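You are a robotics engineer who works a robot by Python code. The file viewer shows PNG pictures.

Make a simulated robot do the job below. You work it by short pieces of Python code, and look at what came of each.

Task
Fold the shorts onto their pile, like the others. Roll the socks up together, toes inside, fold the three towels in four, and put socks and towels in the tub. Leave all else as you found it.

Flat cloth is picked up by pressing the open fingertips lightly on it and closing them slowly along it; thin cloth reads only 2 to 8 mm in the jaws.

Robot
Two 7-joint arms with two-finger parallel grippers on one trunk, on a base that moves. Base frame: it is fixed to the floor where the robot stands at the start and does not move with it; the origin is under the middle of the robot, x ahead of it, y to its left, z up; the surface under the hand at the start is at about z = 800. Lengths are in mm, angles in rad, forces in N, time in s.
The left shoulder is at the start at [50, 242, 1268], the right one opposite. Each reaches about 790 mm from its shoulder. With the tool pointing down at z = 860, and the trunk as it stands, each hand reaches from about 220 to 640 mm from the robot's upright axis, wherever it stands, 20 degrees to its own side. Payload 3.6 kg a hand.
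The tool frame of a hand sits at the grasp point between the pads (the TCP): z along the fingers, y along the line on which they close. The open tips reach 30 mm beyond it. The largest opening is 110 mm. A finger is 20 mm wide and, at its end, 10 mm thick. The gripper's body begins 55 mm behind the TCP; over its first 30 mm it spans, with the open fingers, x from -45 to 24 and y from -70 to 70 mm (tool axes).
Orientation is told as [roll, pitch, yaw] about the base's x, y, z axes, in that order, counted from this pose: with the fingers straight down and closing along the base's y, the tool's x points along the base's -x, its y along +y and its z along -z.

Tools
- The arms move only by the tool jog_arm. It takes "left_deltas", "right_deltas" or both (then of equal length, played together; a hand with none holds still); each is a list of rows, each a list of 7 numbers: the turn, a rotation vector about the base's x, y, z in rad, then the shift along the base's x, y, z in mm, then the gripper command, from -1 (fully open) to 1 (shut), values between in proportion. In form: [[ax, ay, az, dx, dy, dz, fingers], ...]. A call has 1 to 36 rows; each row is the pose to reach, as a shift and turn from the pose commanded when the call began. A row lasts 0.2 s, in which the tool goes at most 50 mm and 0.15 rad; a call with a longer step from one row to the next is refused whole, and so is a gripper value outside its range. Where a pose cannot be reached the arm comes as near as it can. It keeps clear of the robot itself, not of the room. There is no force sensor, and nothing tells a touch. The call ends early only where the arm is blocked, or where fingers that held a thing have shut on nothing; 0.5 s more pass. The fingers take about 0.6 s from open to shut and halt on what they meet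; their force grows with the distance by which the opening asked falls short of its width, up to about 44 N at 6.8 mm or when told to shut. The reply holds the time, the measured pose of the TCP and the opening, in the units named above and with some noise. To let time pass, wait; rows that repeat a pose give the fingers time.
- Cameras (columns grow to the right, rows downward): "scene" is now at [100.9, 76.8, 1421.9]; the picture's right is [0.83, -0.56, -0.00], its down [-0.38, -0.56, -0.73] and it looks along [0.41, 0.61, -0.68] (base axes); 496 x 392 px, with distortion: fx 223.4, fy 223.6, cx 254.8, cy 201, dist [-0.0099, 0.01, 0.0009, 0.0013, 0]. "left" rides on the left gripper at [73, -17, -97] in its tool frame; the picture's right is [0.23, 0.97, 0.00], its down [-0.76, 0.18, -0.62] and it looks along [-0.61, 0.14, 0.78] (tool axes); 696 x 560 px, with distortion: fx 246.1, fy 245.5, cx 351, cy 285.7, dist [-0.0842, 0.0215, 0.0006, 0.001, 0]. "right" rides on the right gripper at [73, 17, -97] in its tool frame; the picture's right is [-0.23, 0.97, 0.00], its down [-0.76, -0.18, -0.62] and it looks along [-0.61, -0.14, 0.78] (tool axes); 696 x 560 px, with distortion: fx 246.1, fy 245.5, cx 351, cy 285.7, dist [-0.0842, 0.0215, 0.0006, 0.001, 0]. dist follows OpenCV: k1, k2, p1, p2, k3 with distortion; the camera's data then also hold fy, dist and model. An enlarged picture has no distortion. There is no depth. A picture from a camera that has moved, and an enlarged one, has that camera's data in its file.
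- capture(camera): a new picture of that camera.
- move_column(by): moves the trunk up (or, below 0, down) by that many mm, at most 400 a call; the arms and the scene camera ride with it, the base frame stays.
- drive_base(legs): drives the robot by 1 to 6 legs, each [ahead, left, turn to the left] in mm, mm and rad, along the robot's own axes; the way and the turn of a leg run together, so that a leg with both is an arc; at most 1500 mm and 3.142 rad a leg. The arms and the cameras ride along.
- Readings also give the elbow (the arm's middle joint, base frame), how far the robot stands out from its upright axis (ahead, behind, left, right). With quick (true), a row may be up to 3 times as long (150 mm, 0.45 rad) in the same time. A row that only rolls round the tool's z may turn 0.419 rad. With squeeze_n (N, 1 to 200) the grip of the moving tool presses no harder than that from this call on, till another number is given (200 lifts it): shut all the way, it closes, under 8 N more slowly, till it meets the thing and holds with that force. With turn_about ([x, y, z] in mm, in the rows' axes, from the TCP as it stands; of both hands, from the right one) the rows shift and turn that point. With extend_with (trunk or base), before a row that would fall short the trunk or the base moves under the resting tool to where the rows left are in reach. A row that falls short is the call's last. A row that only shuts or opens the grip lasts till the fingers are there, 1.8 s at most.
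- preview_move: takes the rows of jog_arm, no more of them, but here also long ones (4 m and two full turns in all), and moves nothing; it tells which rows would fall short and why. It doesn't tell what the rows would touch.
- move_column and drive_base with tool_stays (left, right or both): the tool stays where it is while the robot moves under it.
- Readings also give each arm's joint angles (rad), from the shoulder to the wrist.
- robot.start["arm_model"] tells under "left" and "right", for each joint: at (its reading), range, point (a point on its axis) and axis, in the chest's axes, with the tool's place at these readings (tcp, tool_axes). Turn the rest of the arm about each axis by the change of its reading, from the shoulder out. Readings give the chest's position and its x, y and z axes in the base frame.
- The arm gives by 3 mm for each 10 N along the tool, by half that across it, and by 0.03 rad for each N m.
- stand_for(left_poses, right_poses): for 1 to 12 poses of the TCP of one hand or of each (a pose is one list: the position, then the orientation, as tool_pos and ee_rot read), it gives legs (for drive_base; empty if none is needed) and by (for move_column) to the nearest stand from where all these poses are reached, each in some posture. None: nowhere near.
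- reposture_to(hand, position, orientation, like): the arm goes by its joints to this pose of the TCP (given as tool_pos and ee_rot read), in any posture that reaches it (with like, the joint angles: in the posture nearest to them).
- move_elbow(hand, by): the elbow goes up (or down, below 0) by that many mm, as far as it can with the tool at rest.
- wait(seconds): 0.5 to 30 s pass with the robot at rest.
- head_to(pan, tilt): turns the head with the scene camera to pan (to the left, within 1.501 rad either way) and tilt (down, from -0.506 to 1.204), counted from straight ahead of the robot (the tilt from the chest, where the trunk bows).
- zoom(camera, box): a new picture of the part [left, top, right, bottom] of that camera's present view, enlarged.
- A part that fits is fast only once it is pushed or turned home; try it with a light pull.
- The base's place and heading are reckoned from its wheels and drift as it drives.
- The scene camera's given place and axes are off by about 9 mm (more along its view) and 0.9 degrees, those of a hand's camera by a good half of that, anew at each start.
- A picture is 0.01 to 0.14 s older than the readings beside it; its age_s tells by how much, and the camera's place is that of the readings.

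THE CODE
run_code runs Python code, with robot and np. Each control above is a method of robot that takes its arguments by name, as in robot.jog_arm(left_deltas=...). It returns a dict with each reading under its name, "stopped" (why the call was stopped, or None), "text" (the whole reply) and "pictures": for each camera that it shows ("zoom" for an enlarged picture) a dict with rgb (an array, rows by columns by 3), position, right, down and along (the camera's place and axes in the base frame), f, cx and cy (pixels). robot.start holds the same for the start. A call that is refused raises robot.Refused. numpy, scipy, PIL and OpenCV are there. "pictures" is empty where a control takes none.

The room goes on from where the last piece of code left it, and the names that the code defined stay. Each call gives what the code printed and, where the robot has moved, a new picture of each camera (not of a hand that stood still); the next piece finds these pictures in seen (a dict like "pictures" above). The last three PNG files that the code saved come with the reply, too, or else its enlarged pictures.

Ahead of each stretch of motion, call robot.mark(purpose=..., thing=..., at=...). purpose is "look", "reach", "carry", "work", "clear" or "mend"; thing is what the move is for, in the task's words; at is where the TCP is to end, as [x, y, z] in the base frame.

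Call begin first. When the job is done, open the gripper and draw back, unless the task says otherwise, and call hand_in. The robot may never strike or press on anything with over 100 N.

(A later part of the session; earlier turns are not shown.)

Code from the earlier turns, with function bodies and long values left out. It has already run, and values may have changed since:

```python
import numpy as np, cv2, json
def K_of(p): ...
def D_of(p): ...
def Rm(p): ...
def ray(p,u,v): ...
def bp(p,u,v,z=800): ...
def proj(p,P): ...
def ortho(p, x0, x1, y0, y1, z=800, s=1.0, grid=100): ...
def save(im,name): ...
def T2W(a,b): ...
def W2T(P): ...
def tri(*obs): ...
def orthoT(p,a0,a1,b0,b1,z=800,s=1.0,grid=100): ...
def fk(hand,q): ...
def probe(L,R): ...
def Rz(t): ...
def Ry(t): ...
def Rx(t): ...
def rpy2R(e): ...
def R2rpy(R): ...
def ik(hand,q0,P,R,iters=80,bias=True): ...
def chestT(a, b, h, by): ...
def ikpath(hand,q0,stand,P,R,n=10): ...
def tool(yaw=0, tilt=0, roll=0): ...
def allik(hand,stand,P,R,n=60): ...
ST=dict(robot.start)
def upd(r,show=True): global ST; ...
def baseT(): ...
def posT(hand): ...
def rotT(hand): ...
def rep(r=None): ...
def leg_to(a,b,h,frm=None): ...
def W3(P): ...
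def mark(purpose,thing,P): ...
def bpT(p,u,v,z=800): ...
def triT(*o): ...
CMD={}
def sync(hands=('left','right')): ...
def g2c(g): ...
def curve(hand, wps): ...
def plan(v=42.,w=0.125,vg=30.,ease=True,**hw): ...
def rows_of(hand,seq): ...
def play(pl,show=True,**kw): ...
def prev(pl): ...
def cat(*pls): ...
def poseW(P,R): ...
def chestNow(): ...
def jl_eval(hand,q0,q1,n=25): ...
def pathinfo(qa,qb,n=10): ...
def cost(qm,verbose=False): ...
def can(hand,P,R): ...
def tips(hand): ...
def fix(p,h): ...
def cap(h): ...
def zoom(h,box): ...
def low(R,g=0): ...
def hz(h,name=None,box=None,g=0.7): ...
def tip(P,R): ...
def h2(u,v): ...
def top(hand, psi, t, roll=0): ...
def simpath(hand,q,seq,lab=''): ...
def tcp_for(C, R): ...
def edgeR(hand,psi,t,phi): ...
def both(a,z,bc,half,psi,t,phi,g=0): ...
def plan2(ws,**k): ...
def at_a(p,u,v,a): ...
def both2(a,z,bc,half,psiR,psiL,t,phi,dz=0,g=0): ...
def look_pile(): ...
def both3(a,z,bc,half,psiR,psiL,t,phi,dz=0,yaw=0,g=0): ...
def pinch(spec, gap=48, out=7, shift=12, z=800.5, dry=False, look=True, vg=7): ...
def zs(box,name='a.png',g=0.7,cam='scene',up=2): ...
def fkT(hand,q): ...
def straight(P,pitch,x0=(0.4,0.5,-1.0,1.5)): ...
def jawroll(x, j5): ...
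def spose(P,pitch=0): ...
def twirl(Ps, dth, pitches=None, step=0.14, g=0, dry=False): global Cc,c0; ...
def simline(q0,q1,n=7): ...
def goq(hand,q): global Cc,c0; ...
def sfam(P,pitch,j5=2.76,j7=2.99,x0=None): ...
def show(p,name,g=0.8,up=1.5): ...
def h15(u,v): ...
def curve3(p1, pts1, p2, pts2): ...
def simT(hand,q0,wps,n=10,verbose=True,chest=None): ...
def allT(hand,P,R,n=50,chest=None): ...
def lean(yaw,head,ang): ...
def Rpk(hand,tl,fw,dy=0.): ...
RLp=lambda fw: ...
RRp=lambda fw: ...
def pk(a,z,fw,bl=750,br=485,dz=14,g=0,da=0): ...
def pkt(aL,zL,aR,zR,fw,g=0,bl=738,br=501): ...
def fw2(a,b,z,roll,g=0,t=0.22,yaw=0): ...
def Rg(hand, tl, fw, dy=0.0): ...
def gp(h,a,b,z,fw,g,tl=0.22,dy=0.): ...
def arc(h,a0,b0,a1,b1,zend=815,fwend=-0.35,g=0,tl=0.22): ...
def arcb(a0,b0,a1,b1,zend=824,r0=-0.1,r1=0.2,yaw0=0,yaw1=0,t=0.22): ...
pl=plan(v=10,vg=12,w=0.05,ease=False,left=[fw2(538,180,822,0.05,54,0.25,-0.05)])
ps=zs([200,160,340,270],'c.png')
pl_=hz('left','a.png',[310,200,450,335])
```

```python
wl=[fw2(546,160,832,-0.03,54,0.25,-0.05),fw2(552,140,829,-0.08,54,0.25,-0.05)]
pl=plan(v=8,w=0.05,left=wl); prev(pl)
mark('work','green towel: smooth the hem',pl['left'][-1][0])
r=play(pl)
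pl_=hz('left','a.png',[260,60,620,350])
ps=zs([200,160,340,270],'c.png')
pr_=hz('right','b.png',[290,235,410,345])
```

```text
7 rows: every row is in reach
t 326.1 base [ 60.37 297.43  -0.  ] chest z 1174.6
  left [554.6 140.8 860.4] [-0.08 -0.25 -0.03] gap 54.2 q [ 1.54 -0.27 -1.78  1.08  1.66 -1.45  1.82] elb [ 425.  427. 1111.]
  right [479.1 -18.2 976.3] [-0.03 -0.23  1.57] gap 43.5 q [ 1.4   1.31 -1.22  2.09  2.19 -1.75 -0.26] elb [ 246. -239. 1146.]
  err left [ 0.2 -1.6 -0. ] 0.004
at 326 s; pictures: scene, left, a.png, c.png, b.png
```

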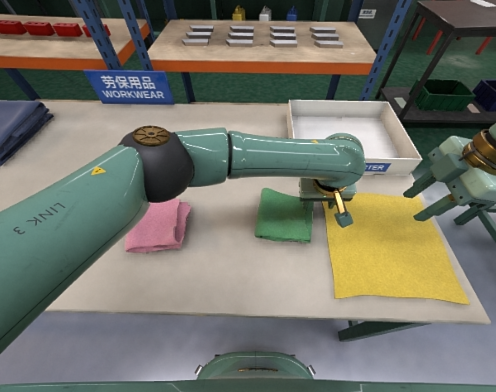

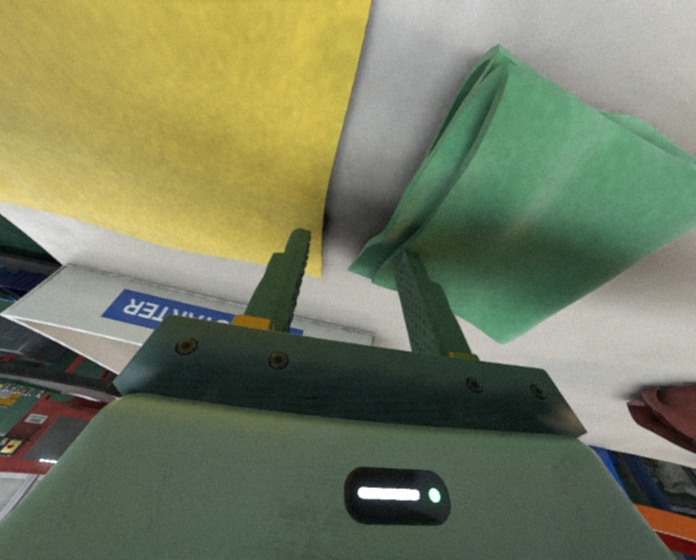

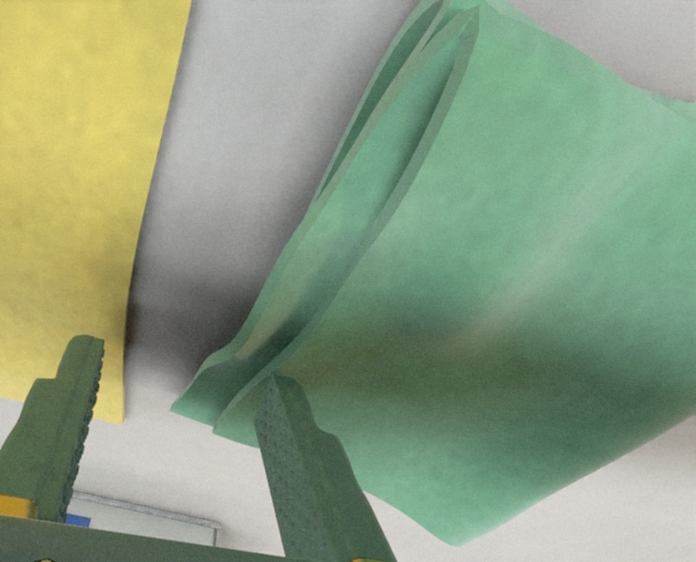

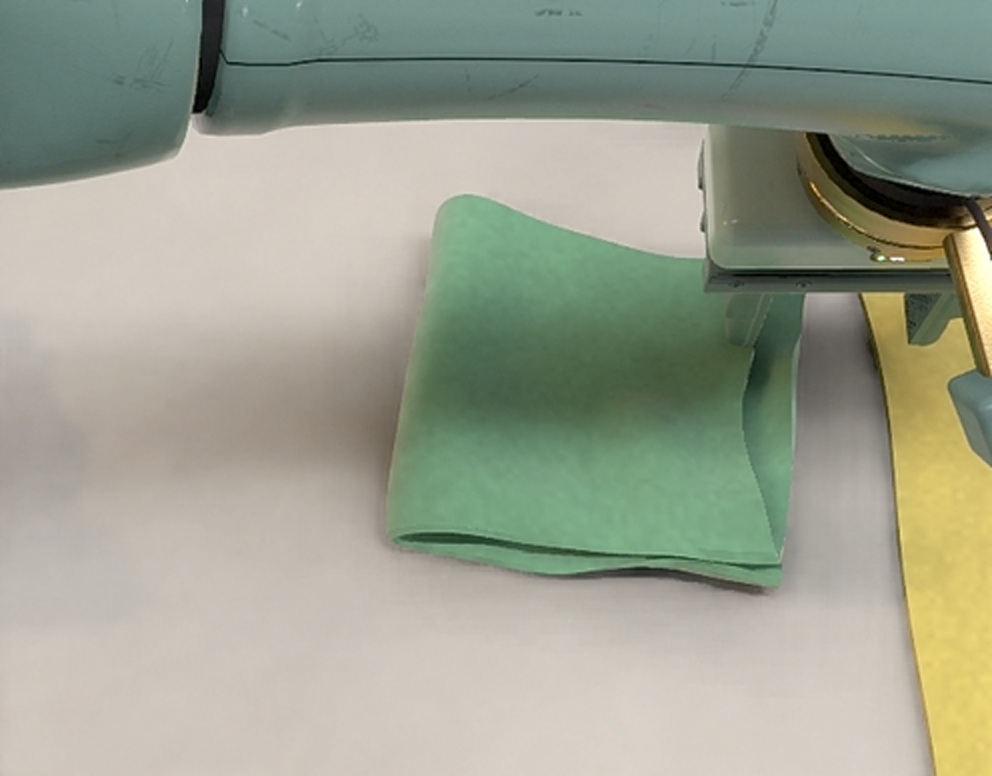

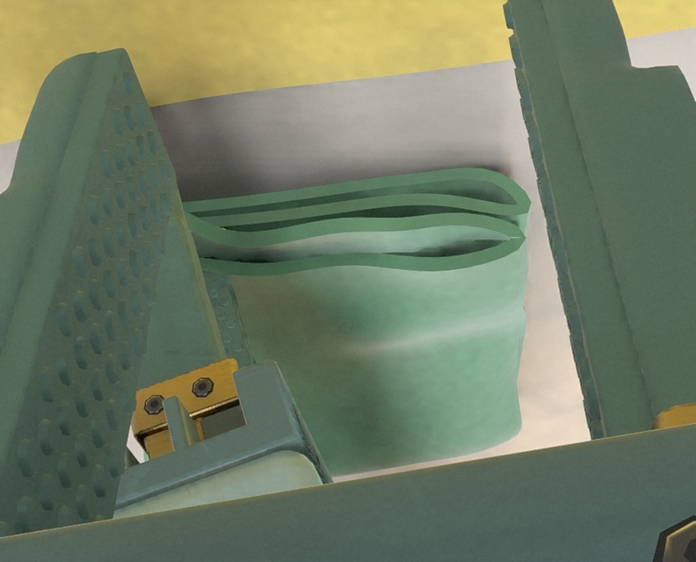

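```python
wl=[fw2(550,140,880,-0.05,50,0.25,-0.05),(np.array([500,300,945.]),lean(-0.8,-0.8,0.22),46),gp('left',430,430,905,0.03,44)]
pl=plan(v=40,w=0.13,left=wl); o=prev(pl)
mark('clear','green towel',wl[-1][0])
r=play(pl)
ps=zs([200,160,340,270],'c.png')
p2=zs([180,290,460,392],'a.png')
print(ST['stands out'])
```

```text
14 rows: every row is in reach
t 329.4 base [ 60.34 297.33  -0.  ] chest z 1175.1
  left [428.6 425.2 936.6] [ 0.03 -0.22 -1.58] gap 44.1 q [ 1.57  0.83 -1.59  2.31  1.86 -1.57  0.36] elb [ 367.  751. 1136.]
  right [479.  -18.3 976.3] [-0.03 -0.23  1.57] gap 43.5 q [ 1.4   1.31 -1.23  2.09  2.19 -1.75 -0.26] elb [ 246. -239. 1146.]
  err left [-0.5 -1.6  0.2] 0.006
[470.0, 300.0, 520.0, 610.0]
at 329 s; pictures: scene, left, c.png, a.png
```

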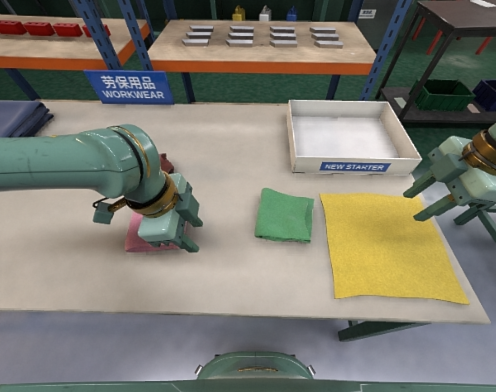

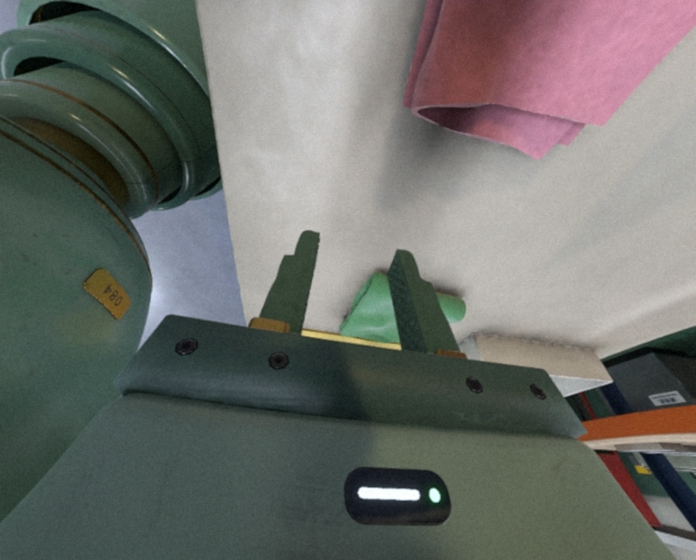

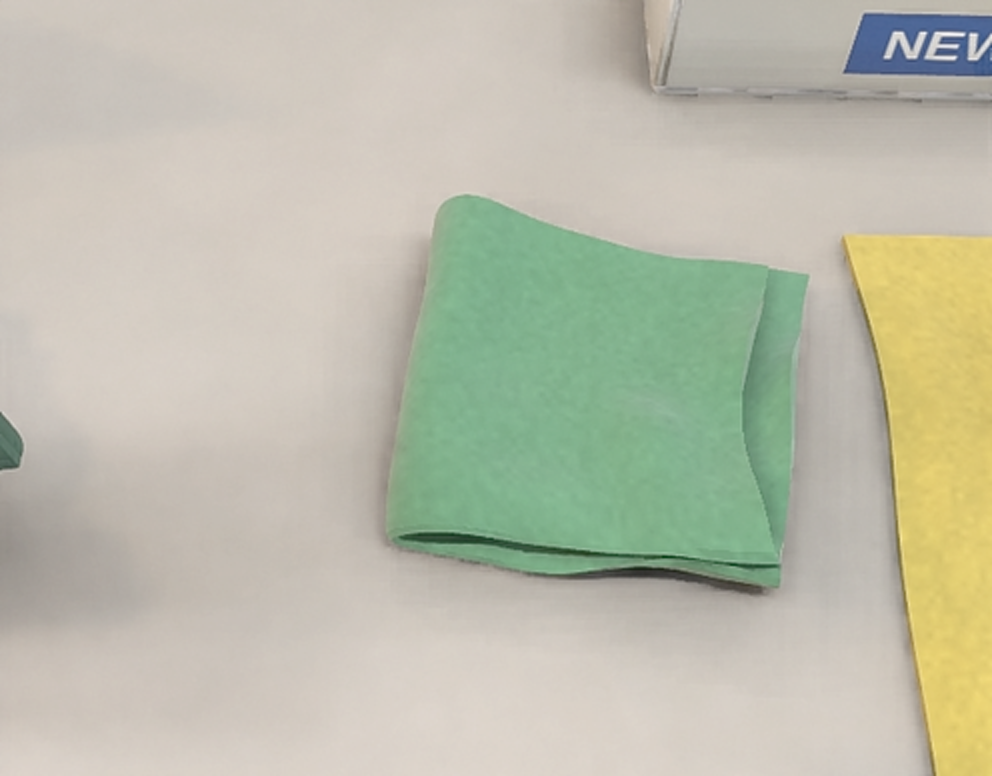

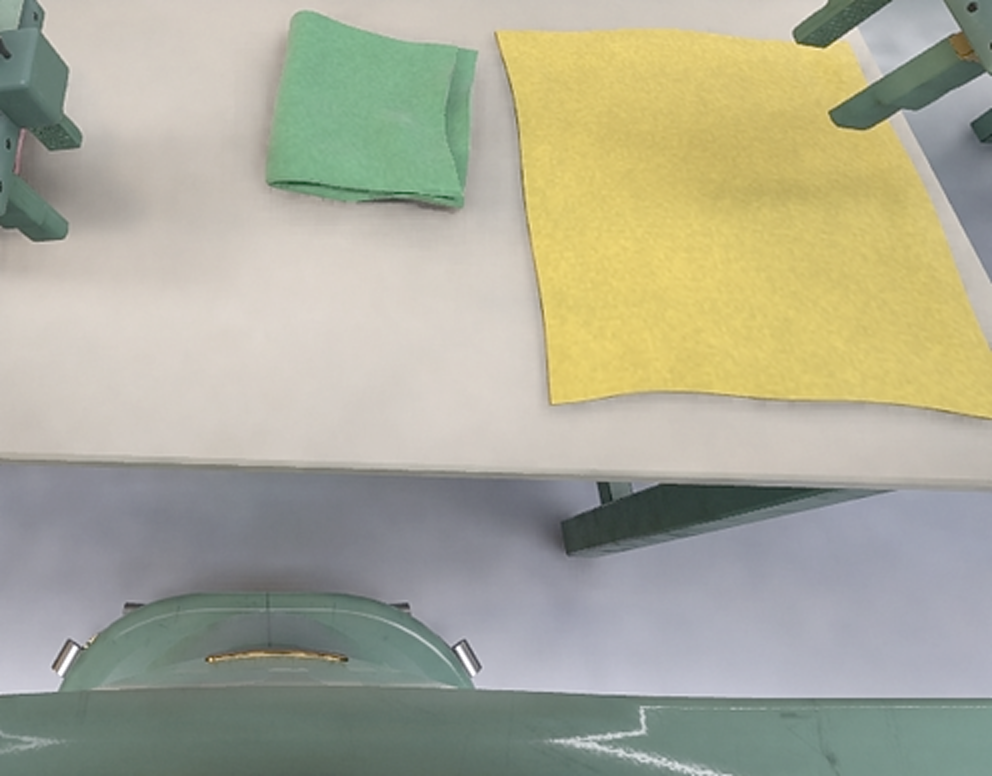

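```python
print('leg foot',bpT(p2,*h2(568,555),0),bpT(p2,*h2(562,524),0))
for z in (0,150,250,300):
    print(z,'base front',bpT(p2,*h2(268,593),z),'corner',bpT(p2,*h2(408,606),z),'side',bpT(p2,*h2(480,668),z))
print('table edge',bpT(p2,*h2(560,470),800),bpT(p2,*h2(980,480),800))
print('yellow',bpT(p2,*h2(552,403),803),bpT(p2,*h2(497,32),803))
p=cap('scene'); print(bpT(p,469,303,803),bpT(p,490,323,800),bpT(p,422,197,803))
```

```text
leg foot [ 310.1 -124.3    0. ] [ 347.7 -123.9    0. ]
0 base front [264.1 295.6   0. ] corner [250.3 105.5   0. ] side [183.9  18.    0. ]
150 base front [259.9 295.7 150. ] corner [247.7 127.4 150. ] side [188.9  49.9 150. ]
250 base front [257.1 295.8 250. ] corner [245.9 142.  250. ] side [192.2  71.2 250. ]
300 base front [255.7 295.8 300. ] corner [245.  149.3 300. ] side [193.9  81.8 300. ]
table edge [300.9 128.6 800. ] [ 296.8 -109.9  800. ]
yellow [336.4 126.8 803. ] [615.6 113.8 803. ]
[ 329.3 -149.8  803. ] [ 293.8 -172.6  800. ] [ 604.8 -172.5  803. ]
at 329 s; pictures: none, as the robot has not moved
```

```python
print(bpT(p,455,222,0),bpT(p,495,190,0),bpT(p,495,235,0))
p3=zs([396,100,496,300],'a.png')
cr=cap('right'); show(cr,'b.png')
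```

```text
[  996.3 -1048.2     0. ] [ 1273.2 -1481.5     0. ] [  901.4 -1251.5     0. ]
at 329 s; pictures: a.png, b.png
```

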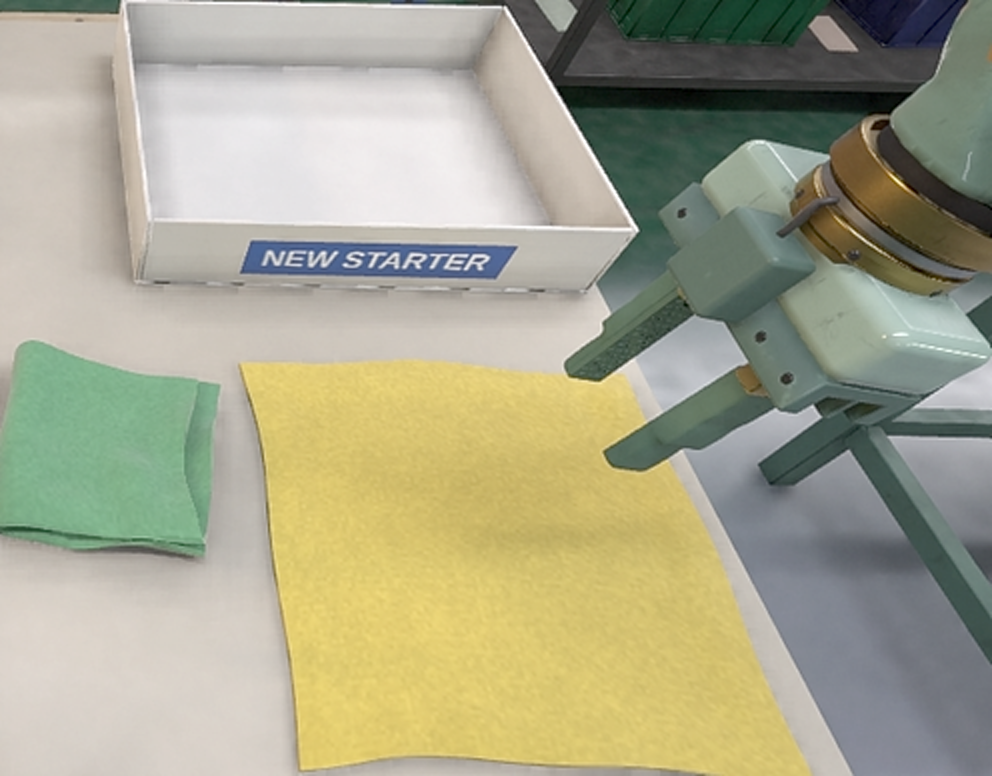

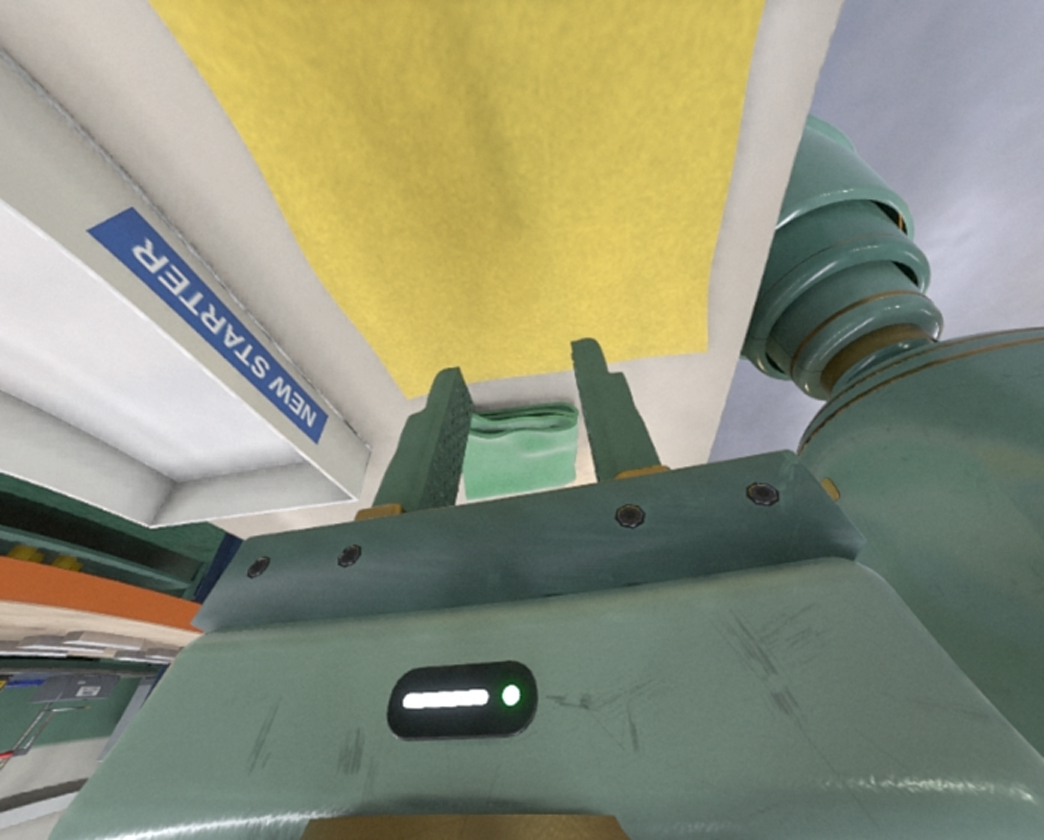

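```python
lg=leg_to(52,-3,0); print(lg)
mark('reach','yellow towel',[350,-135,830])
upd(robot.drive_base(legs=[lg])); sync()
p=cap('scene'); ps=zs([150,160,400,320],'c.png')
print([np.round(CMD[h][0]) for h in CMD])
```

```text
[-8.040361808277831, -300.3421439778157, 0.0020000000000000018]
t 331.9 base [ 5.668e+01 -2.061e+01  1.000e-02] chest z 1175.0
  left [422.  108.6 937. ] [ 0.03 -0.22 -1.58] gap 44.1 q [ 1.58  0.83 -1.59  2.31  1.86 -1.57  0.37] elb [ 359.  433. 1136.]
  right [ 472.8 -334.5  976.5] [-0.03 -0.23  1.57] gap 43.5 q [ 1.4   1.31 -1.23  2.09  2.19 -1.75 -0.26] elb [ 241. -556. 1146.]
[array([422., 109., 937.]), array([ 473., -335.,  976.])]
at 332 s; pictures: scene, right, left, c.png
```

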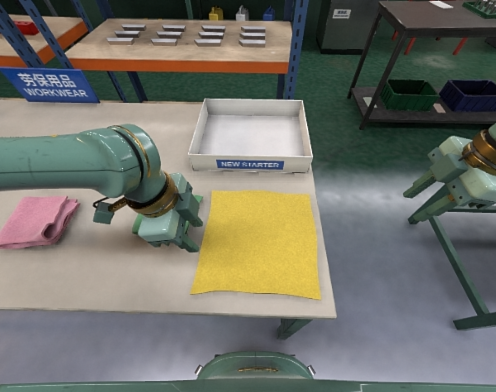

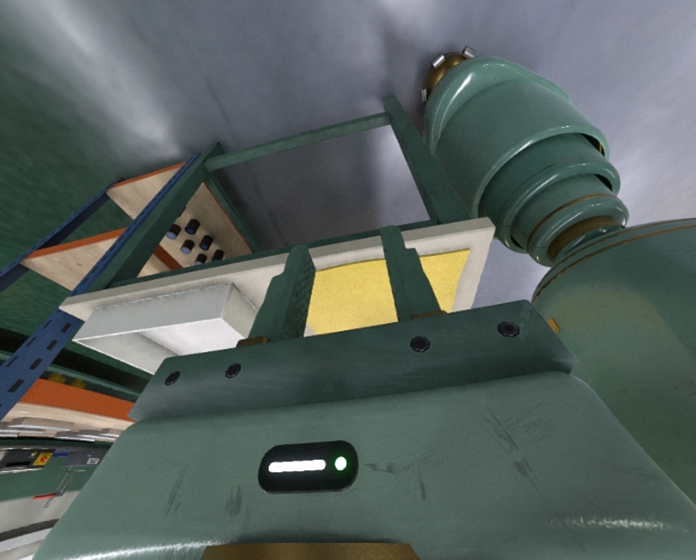

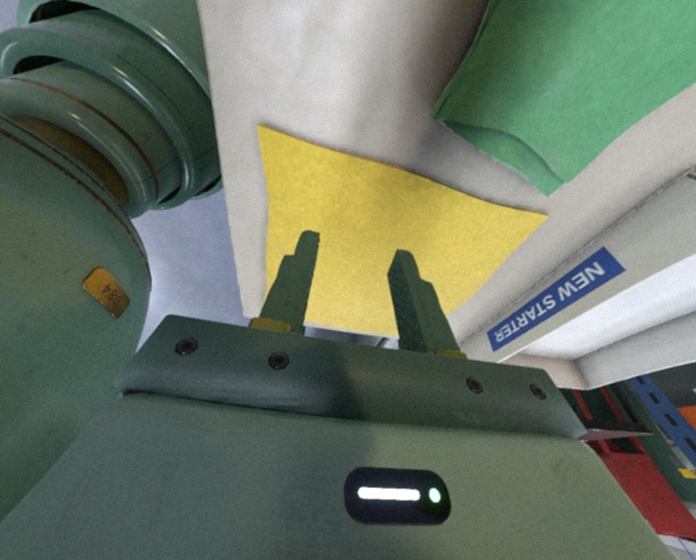

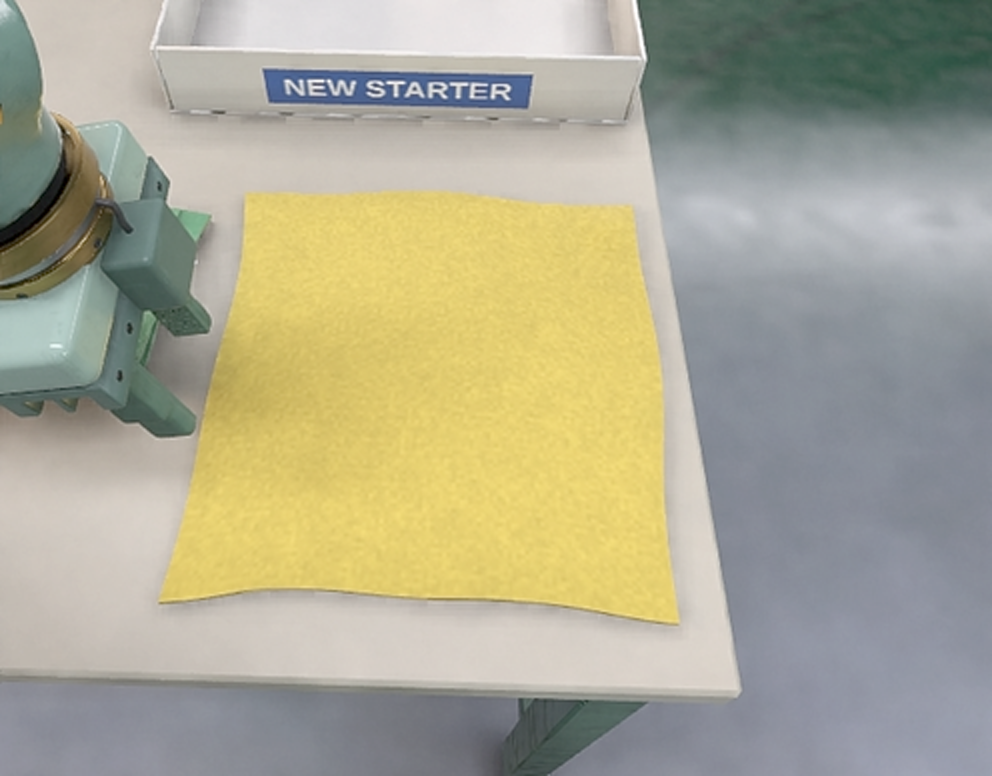

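```python
Y={k:bpT(ps,*h2(*uv),803) for k,uv in dict(NL=(160,602),NR=(679,623),FL=(245,193),FR=(633,207)).items()}; print(Y)
cl=cap('left'); print(bpT(cl,258,124,803),bpT(cl,548,214,803))
wl=[gp('left',378,Y['NL'][1]-11,848,0.06,44)]
wr=[gp('right',420,-190,890,0.05,44),gp('right',372,Y['NR'][1]+17,848,0.06,44)]
wl=[gp('left',400,118,875,0.05,44)]+wl
pl=plan(v=36,w=0.13,left=wl,right=wr); o=prev(pl)
if 'every row' in o['text']:
    r=play(pl)
    pl_=hz('left','a.png',[200,90,520,350]); pr_=hz('right','b.png',[180,90,500,350])
```

```text
{'NL': array([336.5, 119.8, 803. ]), 'NR': array([ 327.5, -159.2,  803. ]), 'FL': array([617.9, 107.3, 803. ]), 'FR': array([ 606.8, -172.6,  803. ])}
[340.1 122.5 803. ] [623.6 108.  803. ]
8 rows: every row is in reach
t 333.8 base [ 5.665e+01 -2.070e+01  1.000e-02] chest z 1175.0
  left [376.4 105.2 879.5] [ 0.06 -0.22 -1.58] gap 44.1 q [ 1.4   0.83 -1.68  2.42  1.55 -1.54  0.49] elb [ 349.  434. 1095.]
  right [ 369.8 -139.3  879.3] [-0.06 -0.22  1.58] gap 43.5 q [ 1.2   0.82 -1.48  2.44  1.56 -1.71  0.54] elb [ 338. -470. 1056.]
  err left [ 0.3 -0.4  0.1] 0.006
  err right [-0.3 -0.3 -0.1] 0.004
at 334 s; pictures: scene, right, left, a.png, b.png
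```

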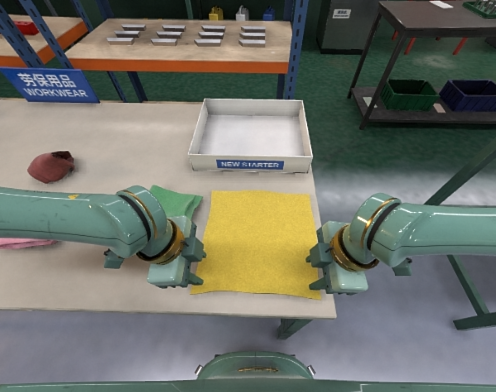

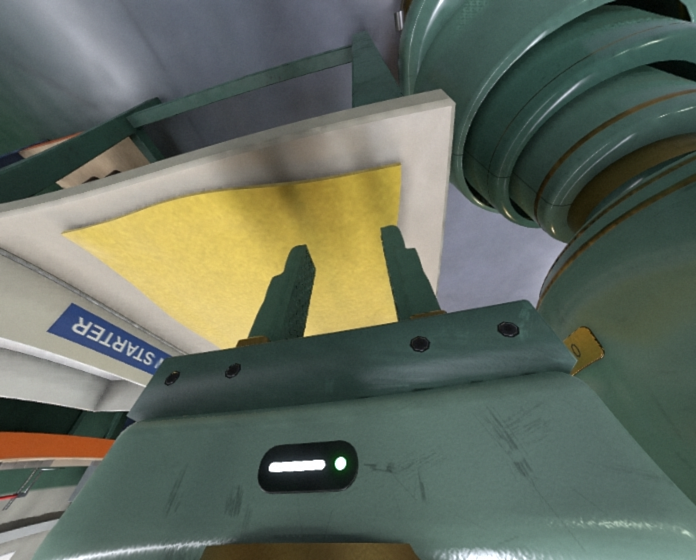

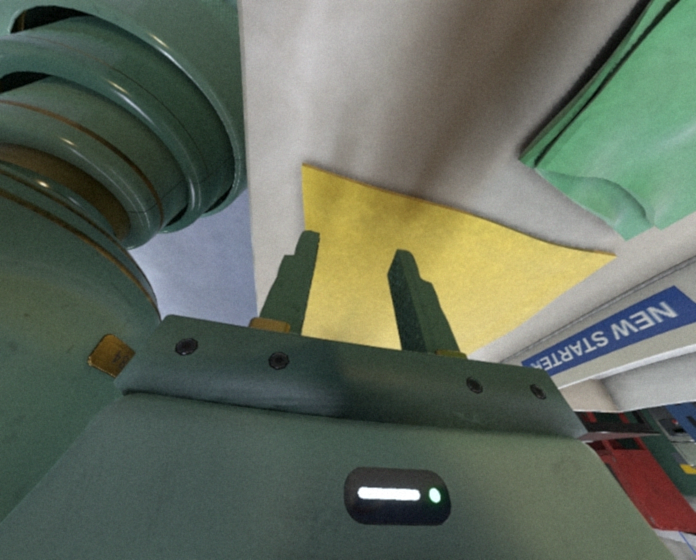

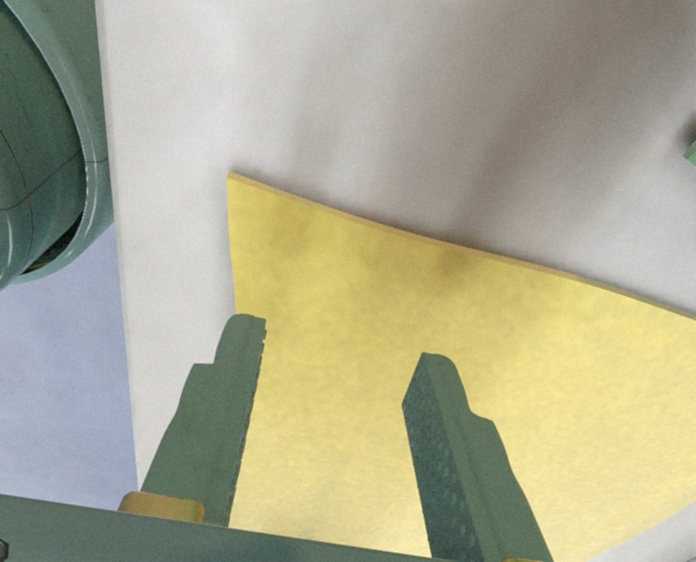

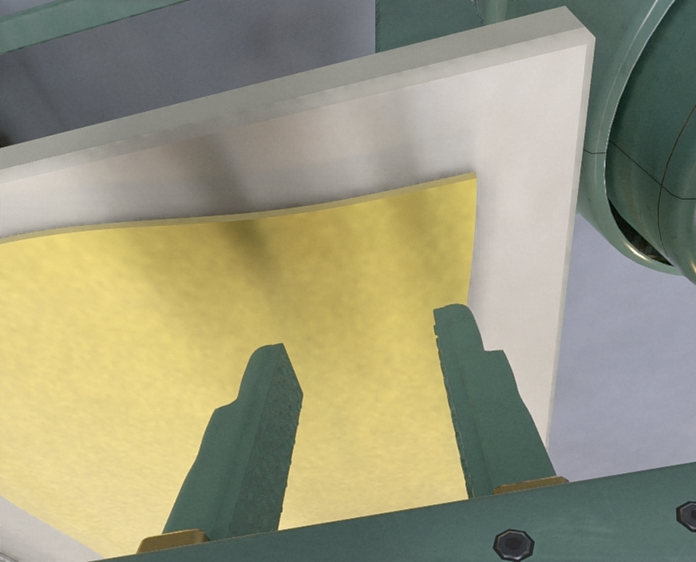

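```python
cl=cap('left'); cr=cap('right')
NL=bpT(pl_,228,178,803); eL=bpT(pl_,230,235,803); NR=bpT(pr_,477,178,803); eR=bpT(pr_,474,240,803)
print(NL,eL,NR,eR,'FL',bpT(cl,615,256,803),'FR',bpT(cr,62,233,803),'table edge',bpT(pr_,575,200,800))
mark('reach','yellow towel: near corners',[360,-138,832])
r=pinch({'left':(np.array([eL[0]-0.5,NL[1]-14]),np.array([1.,0]),Rg('left',0.22,0.06)),'right':(np.array([eR[0]-0.5,NR[1]+12]),np.array([1.,0]),Rg('right',0.22,0.06))},gap=44,out=6,shift=17,z=800.5)
```

```text
[340.  121.7 803. ] [341.9 103.  803. ] [ 329.7 -153.5  803. ] [ 332.  -132.6  803. ] FL [625.6 106.2 803. ] FR [ 616.8 -165.1  803. ] table edge [ 298.8 -138.   800. ]
4 rows: every row is in reach
t 335.0 base [ 5.668e+01 -2.061e+01  1.000e-02] chest z 1175.3
  left [355.  104.5 833.8] [ 0.06 -0.22 -1.59] gap 44.1 q [ 1.26  0.83 -1.74  2.4   1.33 -1.5   0.5 ] elb [ 336.  432. 1063.]
  right [ 345.4 -138.2  834.1] [-0.07 -0.22  1.59] gap 43.8 q [ 1.05  0.82 -1.55  2.43  1.34 -1.66  0.52] elb [ 319. -469. 1026.]
  err left [-0.5 -0.   1.9] 0.004
  err right [-0.2  0.1  2.2] 0.007
t 336.6 base [ 5.665e+01 -2.070e+01  1.000e-02] chest z 1175.2
  left [370.2 104.1 834.2] [ 0.06 -0.22 -1.59] gap 6.4 q [ 1.28  0.82 -1.72  2.36  1.37 -1.47  0.45] elb [ 339.  431. 1066.]
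  right [ 360.4 -137.6  835. ] [-0.07 -0.22  1.59] gap 6.4 q [ 1.08  0.81 -1.53  2.39  1.38 -1.65  0.48] elb [ 323. -468. 1030.]
  err left [-2.3 -0.4  1.8] 0.004
  err right [-2.2  0.7  2.6] 0.008
at 337 s; pictures: scene, right, left, left_z.png, right_z.png
```

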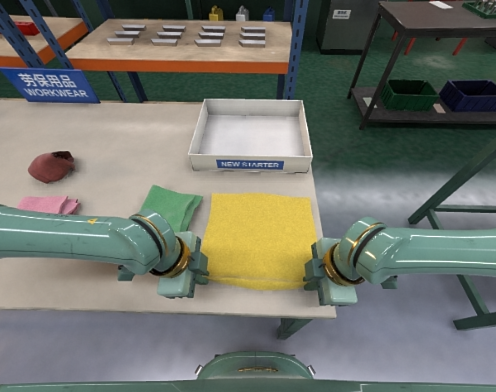

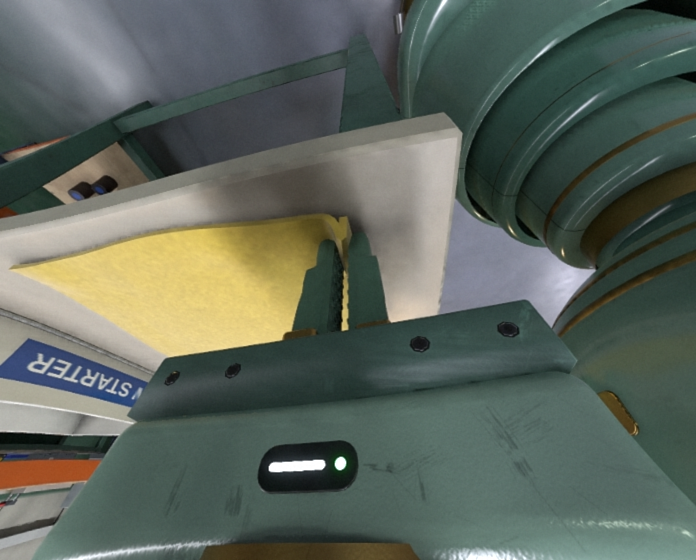

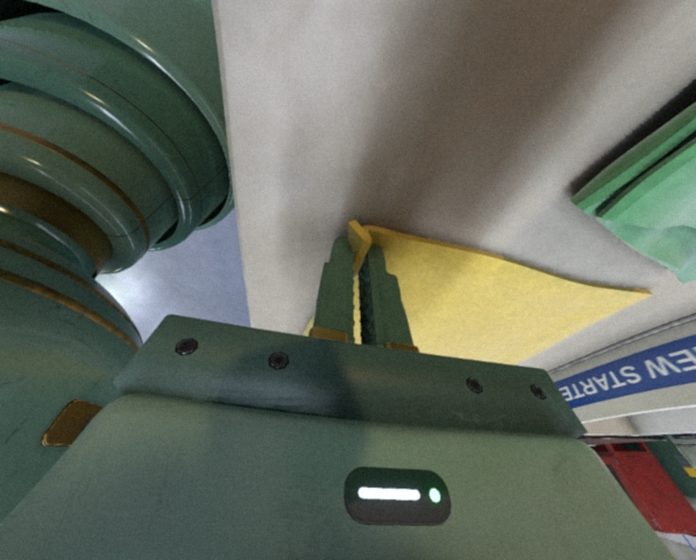

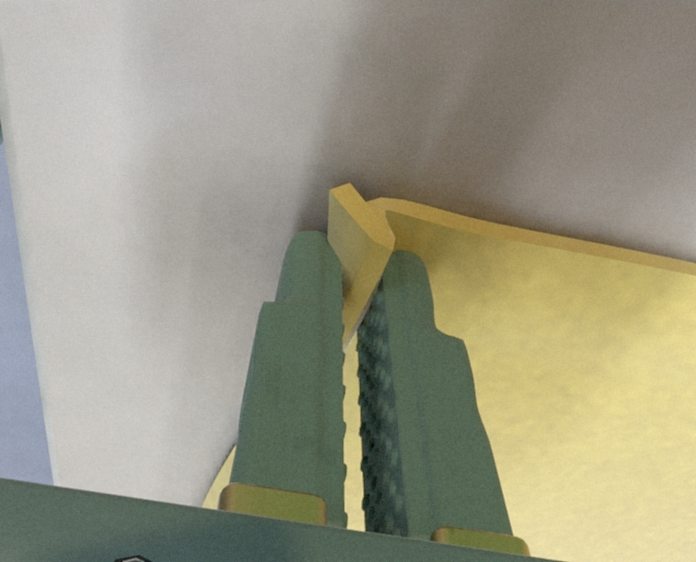

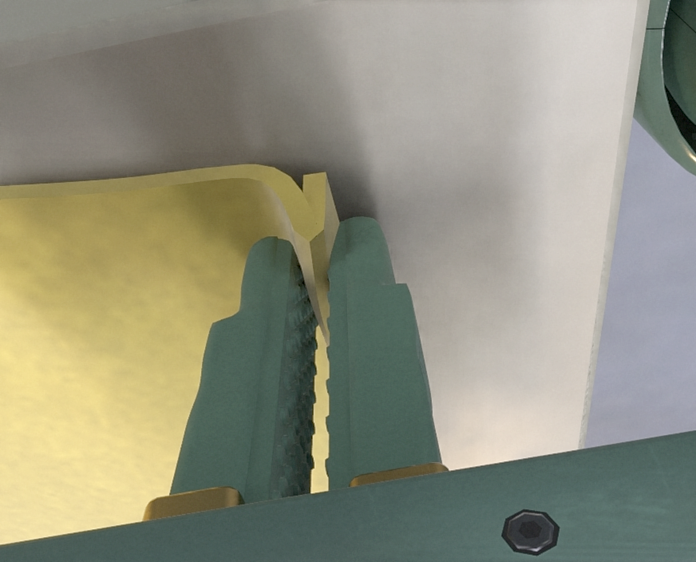

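```python
ps=zs([170,160,340,280],'c.png')
g=cv2.cvtColor(ps['rgb'],cv2.COLOR_RGB2HSV); m=((g[...,0]>15)&(g[...,0]<35)&(g[...,1]>90))
ys,xs=np.nonzero(m); i=np.argmin(xs+ys*1.0); j=np.argmax(xs-ys*1.0)
FL=bpT(ps,xs[i],ys[i],803); FR=bpT(ps,xs[j],ys[j],803); print(FL,FR)
wl=arc('left',374,107.7,FL[0]-1-39,95,zend=816); wr=arc('right',364,-141.5,FR[0]+2-39,-154,zend=816)
pl=plan(v=22,w=0.08,left=wl,right=wr); o=prev(pl)
if 'every row' in o['text'] and abs(FL[0]-610)<12 and abs(FR[0]-598)<12:
    mark('work','yellow towel: first fold',wr[-1][0])
    r=play(pl)
    pl_=hz('left','a.png',[220,130,520,370]); pr_=hz('right','b.png',[180,130,480,370])
    ps=zs([170,160,340,280],'c.png')
```

```text
[608.4 105.4 803. ] [ 596.5 -172.1  803. ]
15 rows: every row is in reach
t 340.2 base [ 5.665e+01 -2.070e+01  1.000e-02] chest z 1175.1
  left [579.1  92.1 845.6] [-0.35 -0.21 -1.5 ] gap 4.1 q [ 1.44  0.37 -1.56  1.13  2.31 -1.77 -0.28] elb [ 420.  309. 1085.]
  right [ 570.  -150.5  844.8] [ 0.36 -0.21  1.5 ] gap 4.1 q [ 1.34  0.44 -1.39  1.21  2.24 -1.88 -0.2 ] elb [ 408. -369. 1064.]
  err left [-0.1  0.3  0. ] 0.007
  err right [-0.3  0.3 -0.8] 0.003
at 340 s; pictures: scene, right, left, a.png, b.png, c.png
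```

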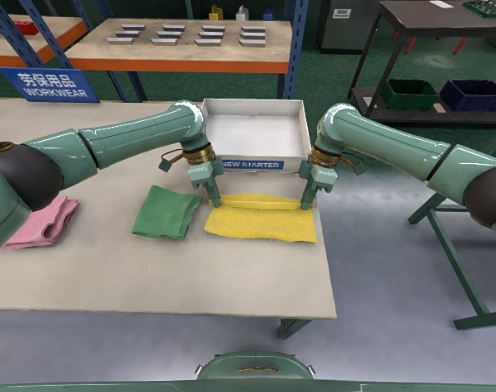

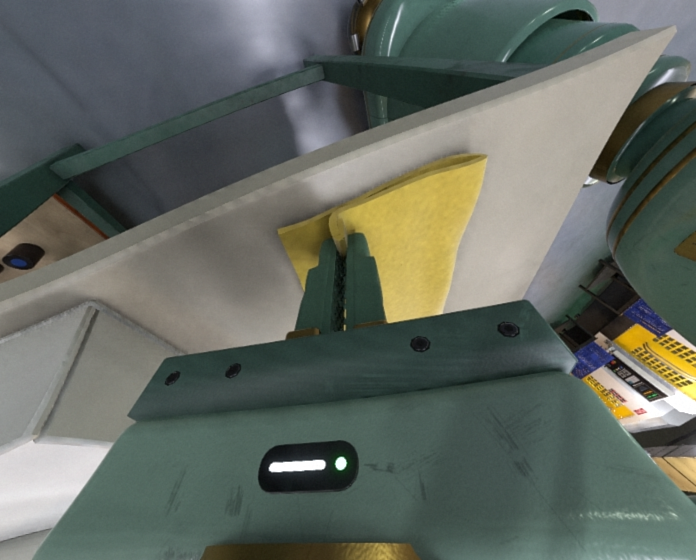

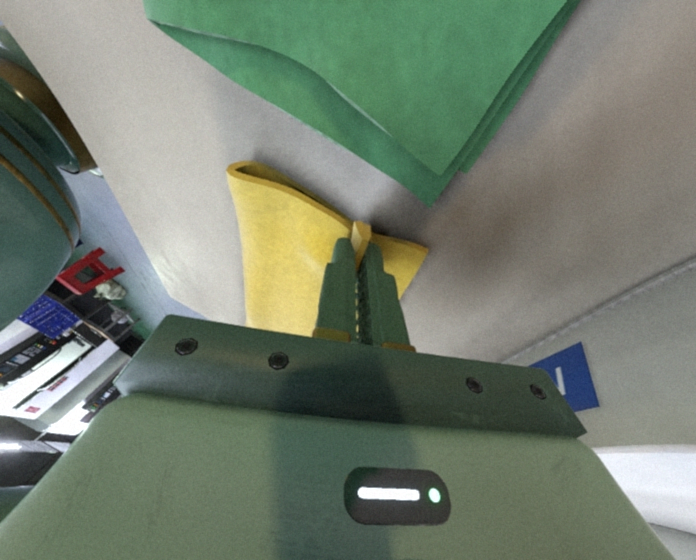

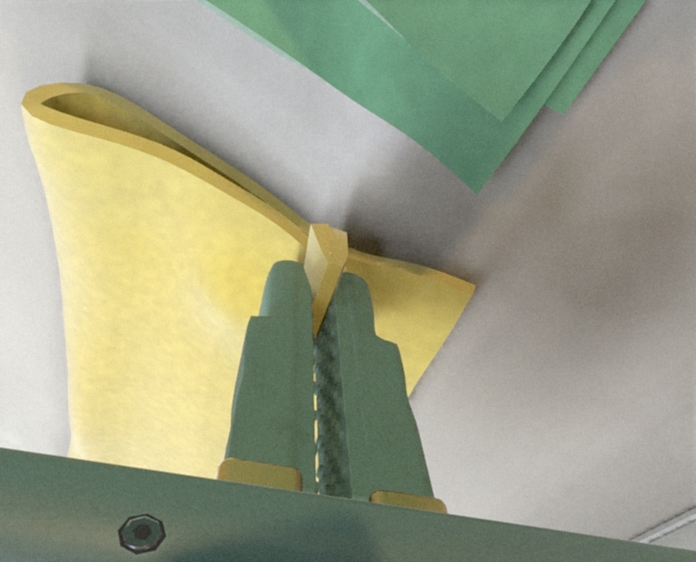

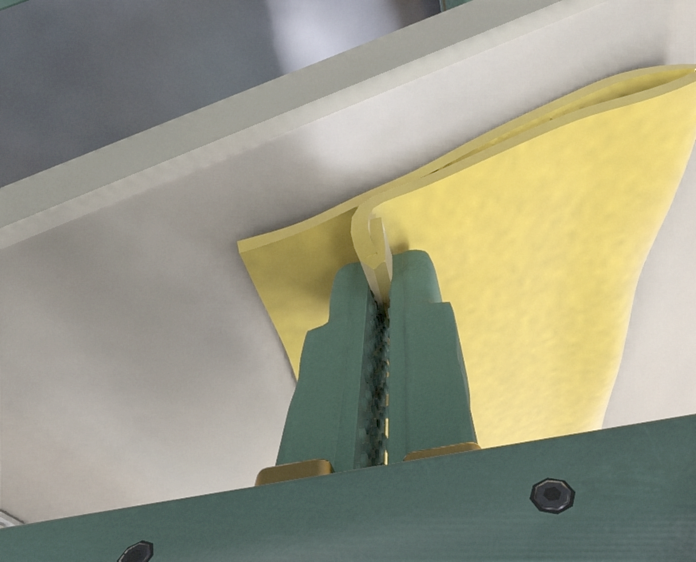

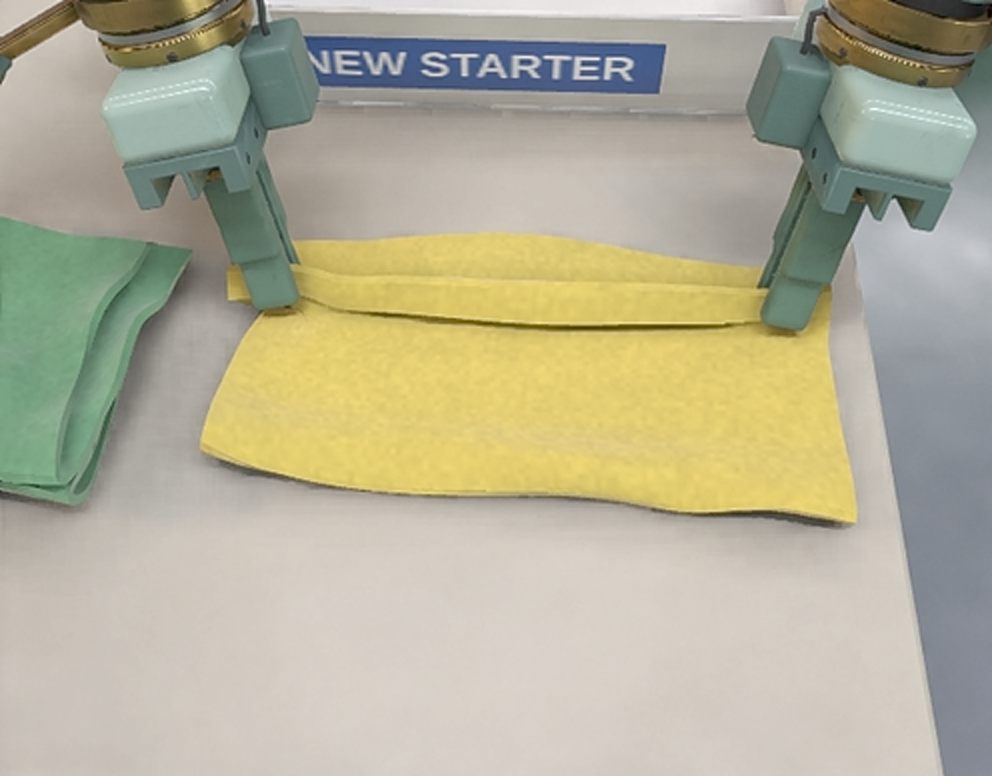

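```python
FLh=bpT(pl_,475,287,803); FRh=bpT(pr_,240,250,803)
print(FLh,FRh,'held',bpT(pl_,311,224,816),bpT(pr_,378,222,816))
aL,aR=FL[0]-40,FR[0]-37; print(aL,aR)
pl=plan(v=10,vg=12,w=0.05,ease=False,left=[gp('left',aL+15,95,817,-0.25,40)],right=[gp('right',aR+15,-154,817,-0.25,40)])
if abs(FLh[0]-aL-39)<7 and abs(FRh[0]-aR-39)<7:
    mark('clear','yellow towel',pl['right'][-1][0])
    r=play(pl)
    pl_=hz('left','a.png',[220,130,520,370]); pr_=hz('right','b.png',[180,130,480,370])
```

```text
[608.2  99.2 803. ] [ 589.8 -164.1  803. ] held [564.3 105.6 816. ] [ 555.6 -163.7  816. ]
568.4 559.5
at 340 s; pictures: none, as the robot has not moved
```

```python
pl=plan(v=10,w=0.08,left=[gp('left',569,92,816,-0.35,0)],right=[gp('right',553,-156,816,-0.35,0)])
r=play(pl,show=False)
pl=plan(v=10,vg=12,w=0.05,ease=False,left=[gp('left',584,92,817,-0.25,40)],right=[gp('right',568,-156,817,-0.25,40)])
mark('clear','yellow towel',pl['right'][-1][0])
r=play(pl)
ps=zs([170,160,340,280],'c.png')
```

```text
t 342.5 base [ 5.665e+01 -2.070e+01  1.000e-02] chest z 1175.1
  left [592.3  89.4 846.9] [-0.26 -0.21 -1.52] gap 40.0 q [ 1.44  0.38 -1.54  1.16  2.2  -1.7  -0.3 ] elb [ 419.  311. 1086.]
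  right [ 576.  -152.3  847.3] [ 0.26 -0.21  1.52] gap 40.0 q [ 1.32  0.48 -1.37  1.3   2.13 -1.81 -0.2 ] elb [ 403. -380. 1063.]
  err left [ 0.6  0.6 -0.6] 0.003
  err right [ 0.2  0.5 -0.2] 0.005
at 343 s; pictures: scene, right, left, c.png
```

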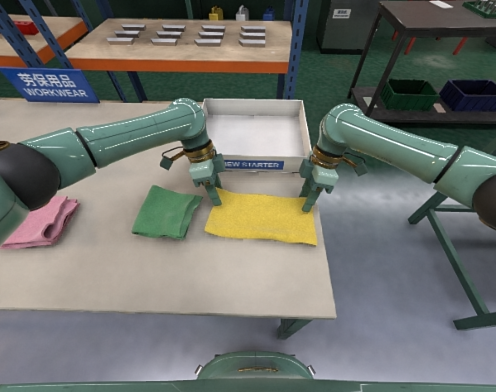

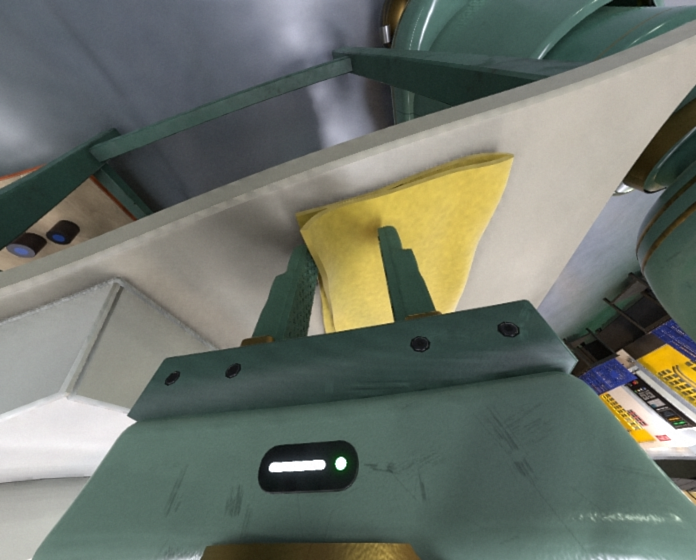

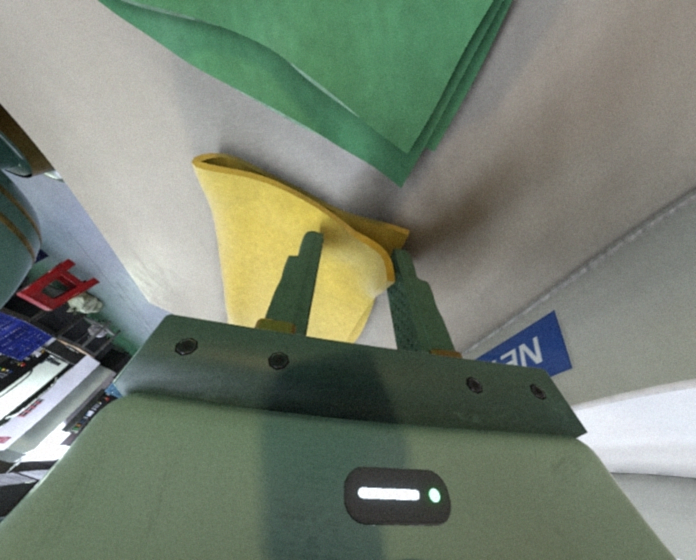

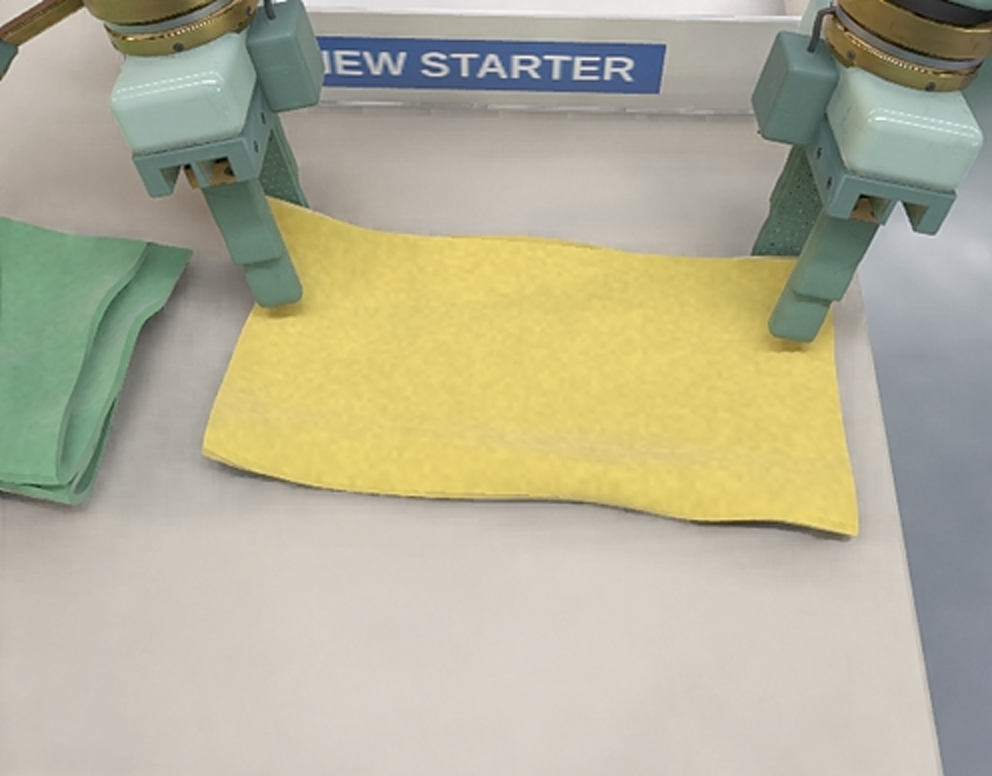

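```python
R3=tool(-0.05,0.22,0.1)
wl=[gp('left',607,94,827,-0.2,44),gp('left',608,104,875,-0.1,46),gp('left',560,200,930,0,46),gp('left',490,300,950,0.03,46)]
wr=[gp('right',591,-158,827,-0.2,44),gp('right',594,-166,870,-0.1,46),(np.array([550,-170,925.]),lean(0.75,0.7,0.2),46),(tcp_for(np.array([522,-150,860.]),R3),R3,46)]
pl=plan(v=36,w=0.13,left=wl,right=wr); o=prev(pl)
if 'every row' in o['text']:
    mark('clear','yellow towel',wr[-1][0])
    r=play(pl)
    pr_=hz('right','a.png',[160,60,520,350])
    ps=zs([170,160,340,280],'c.png')
```

```text
16 rows: every row is in reach
t 346.2 base [ 5.665e+01 -2.070e+01  1.000e-02] chest z 1175.1
  left [488.8 296.6 981.7] [ 0.03 -0.22 -1.57] gap 45.2 q [ 1.61  1.27 -1.44  2.02  2.21 -1.71 -0.32] elb [ 251.  511. 1161.]
  right [ 524.7 -153.2  890.8] [ 0.11 -0.22 -0.08] gap 45.2 q [ 1.46  0.7  -1.57  2.01  1.59 -1.62  1.9 ] elb [ 382. -441. 1103.]
  err left [-0.3 -0.2  0.3] 0.004
  err right [-0.3  0.1 -0.5] 0.005
at 346 s; pictures: scene, right, left, a.png, c.png
```

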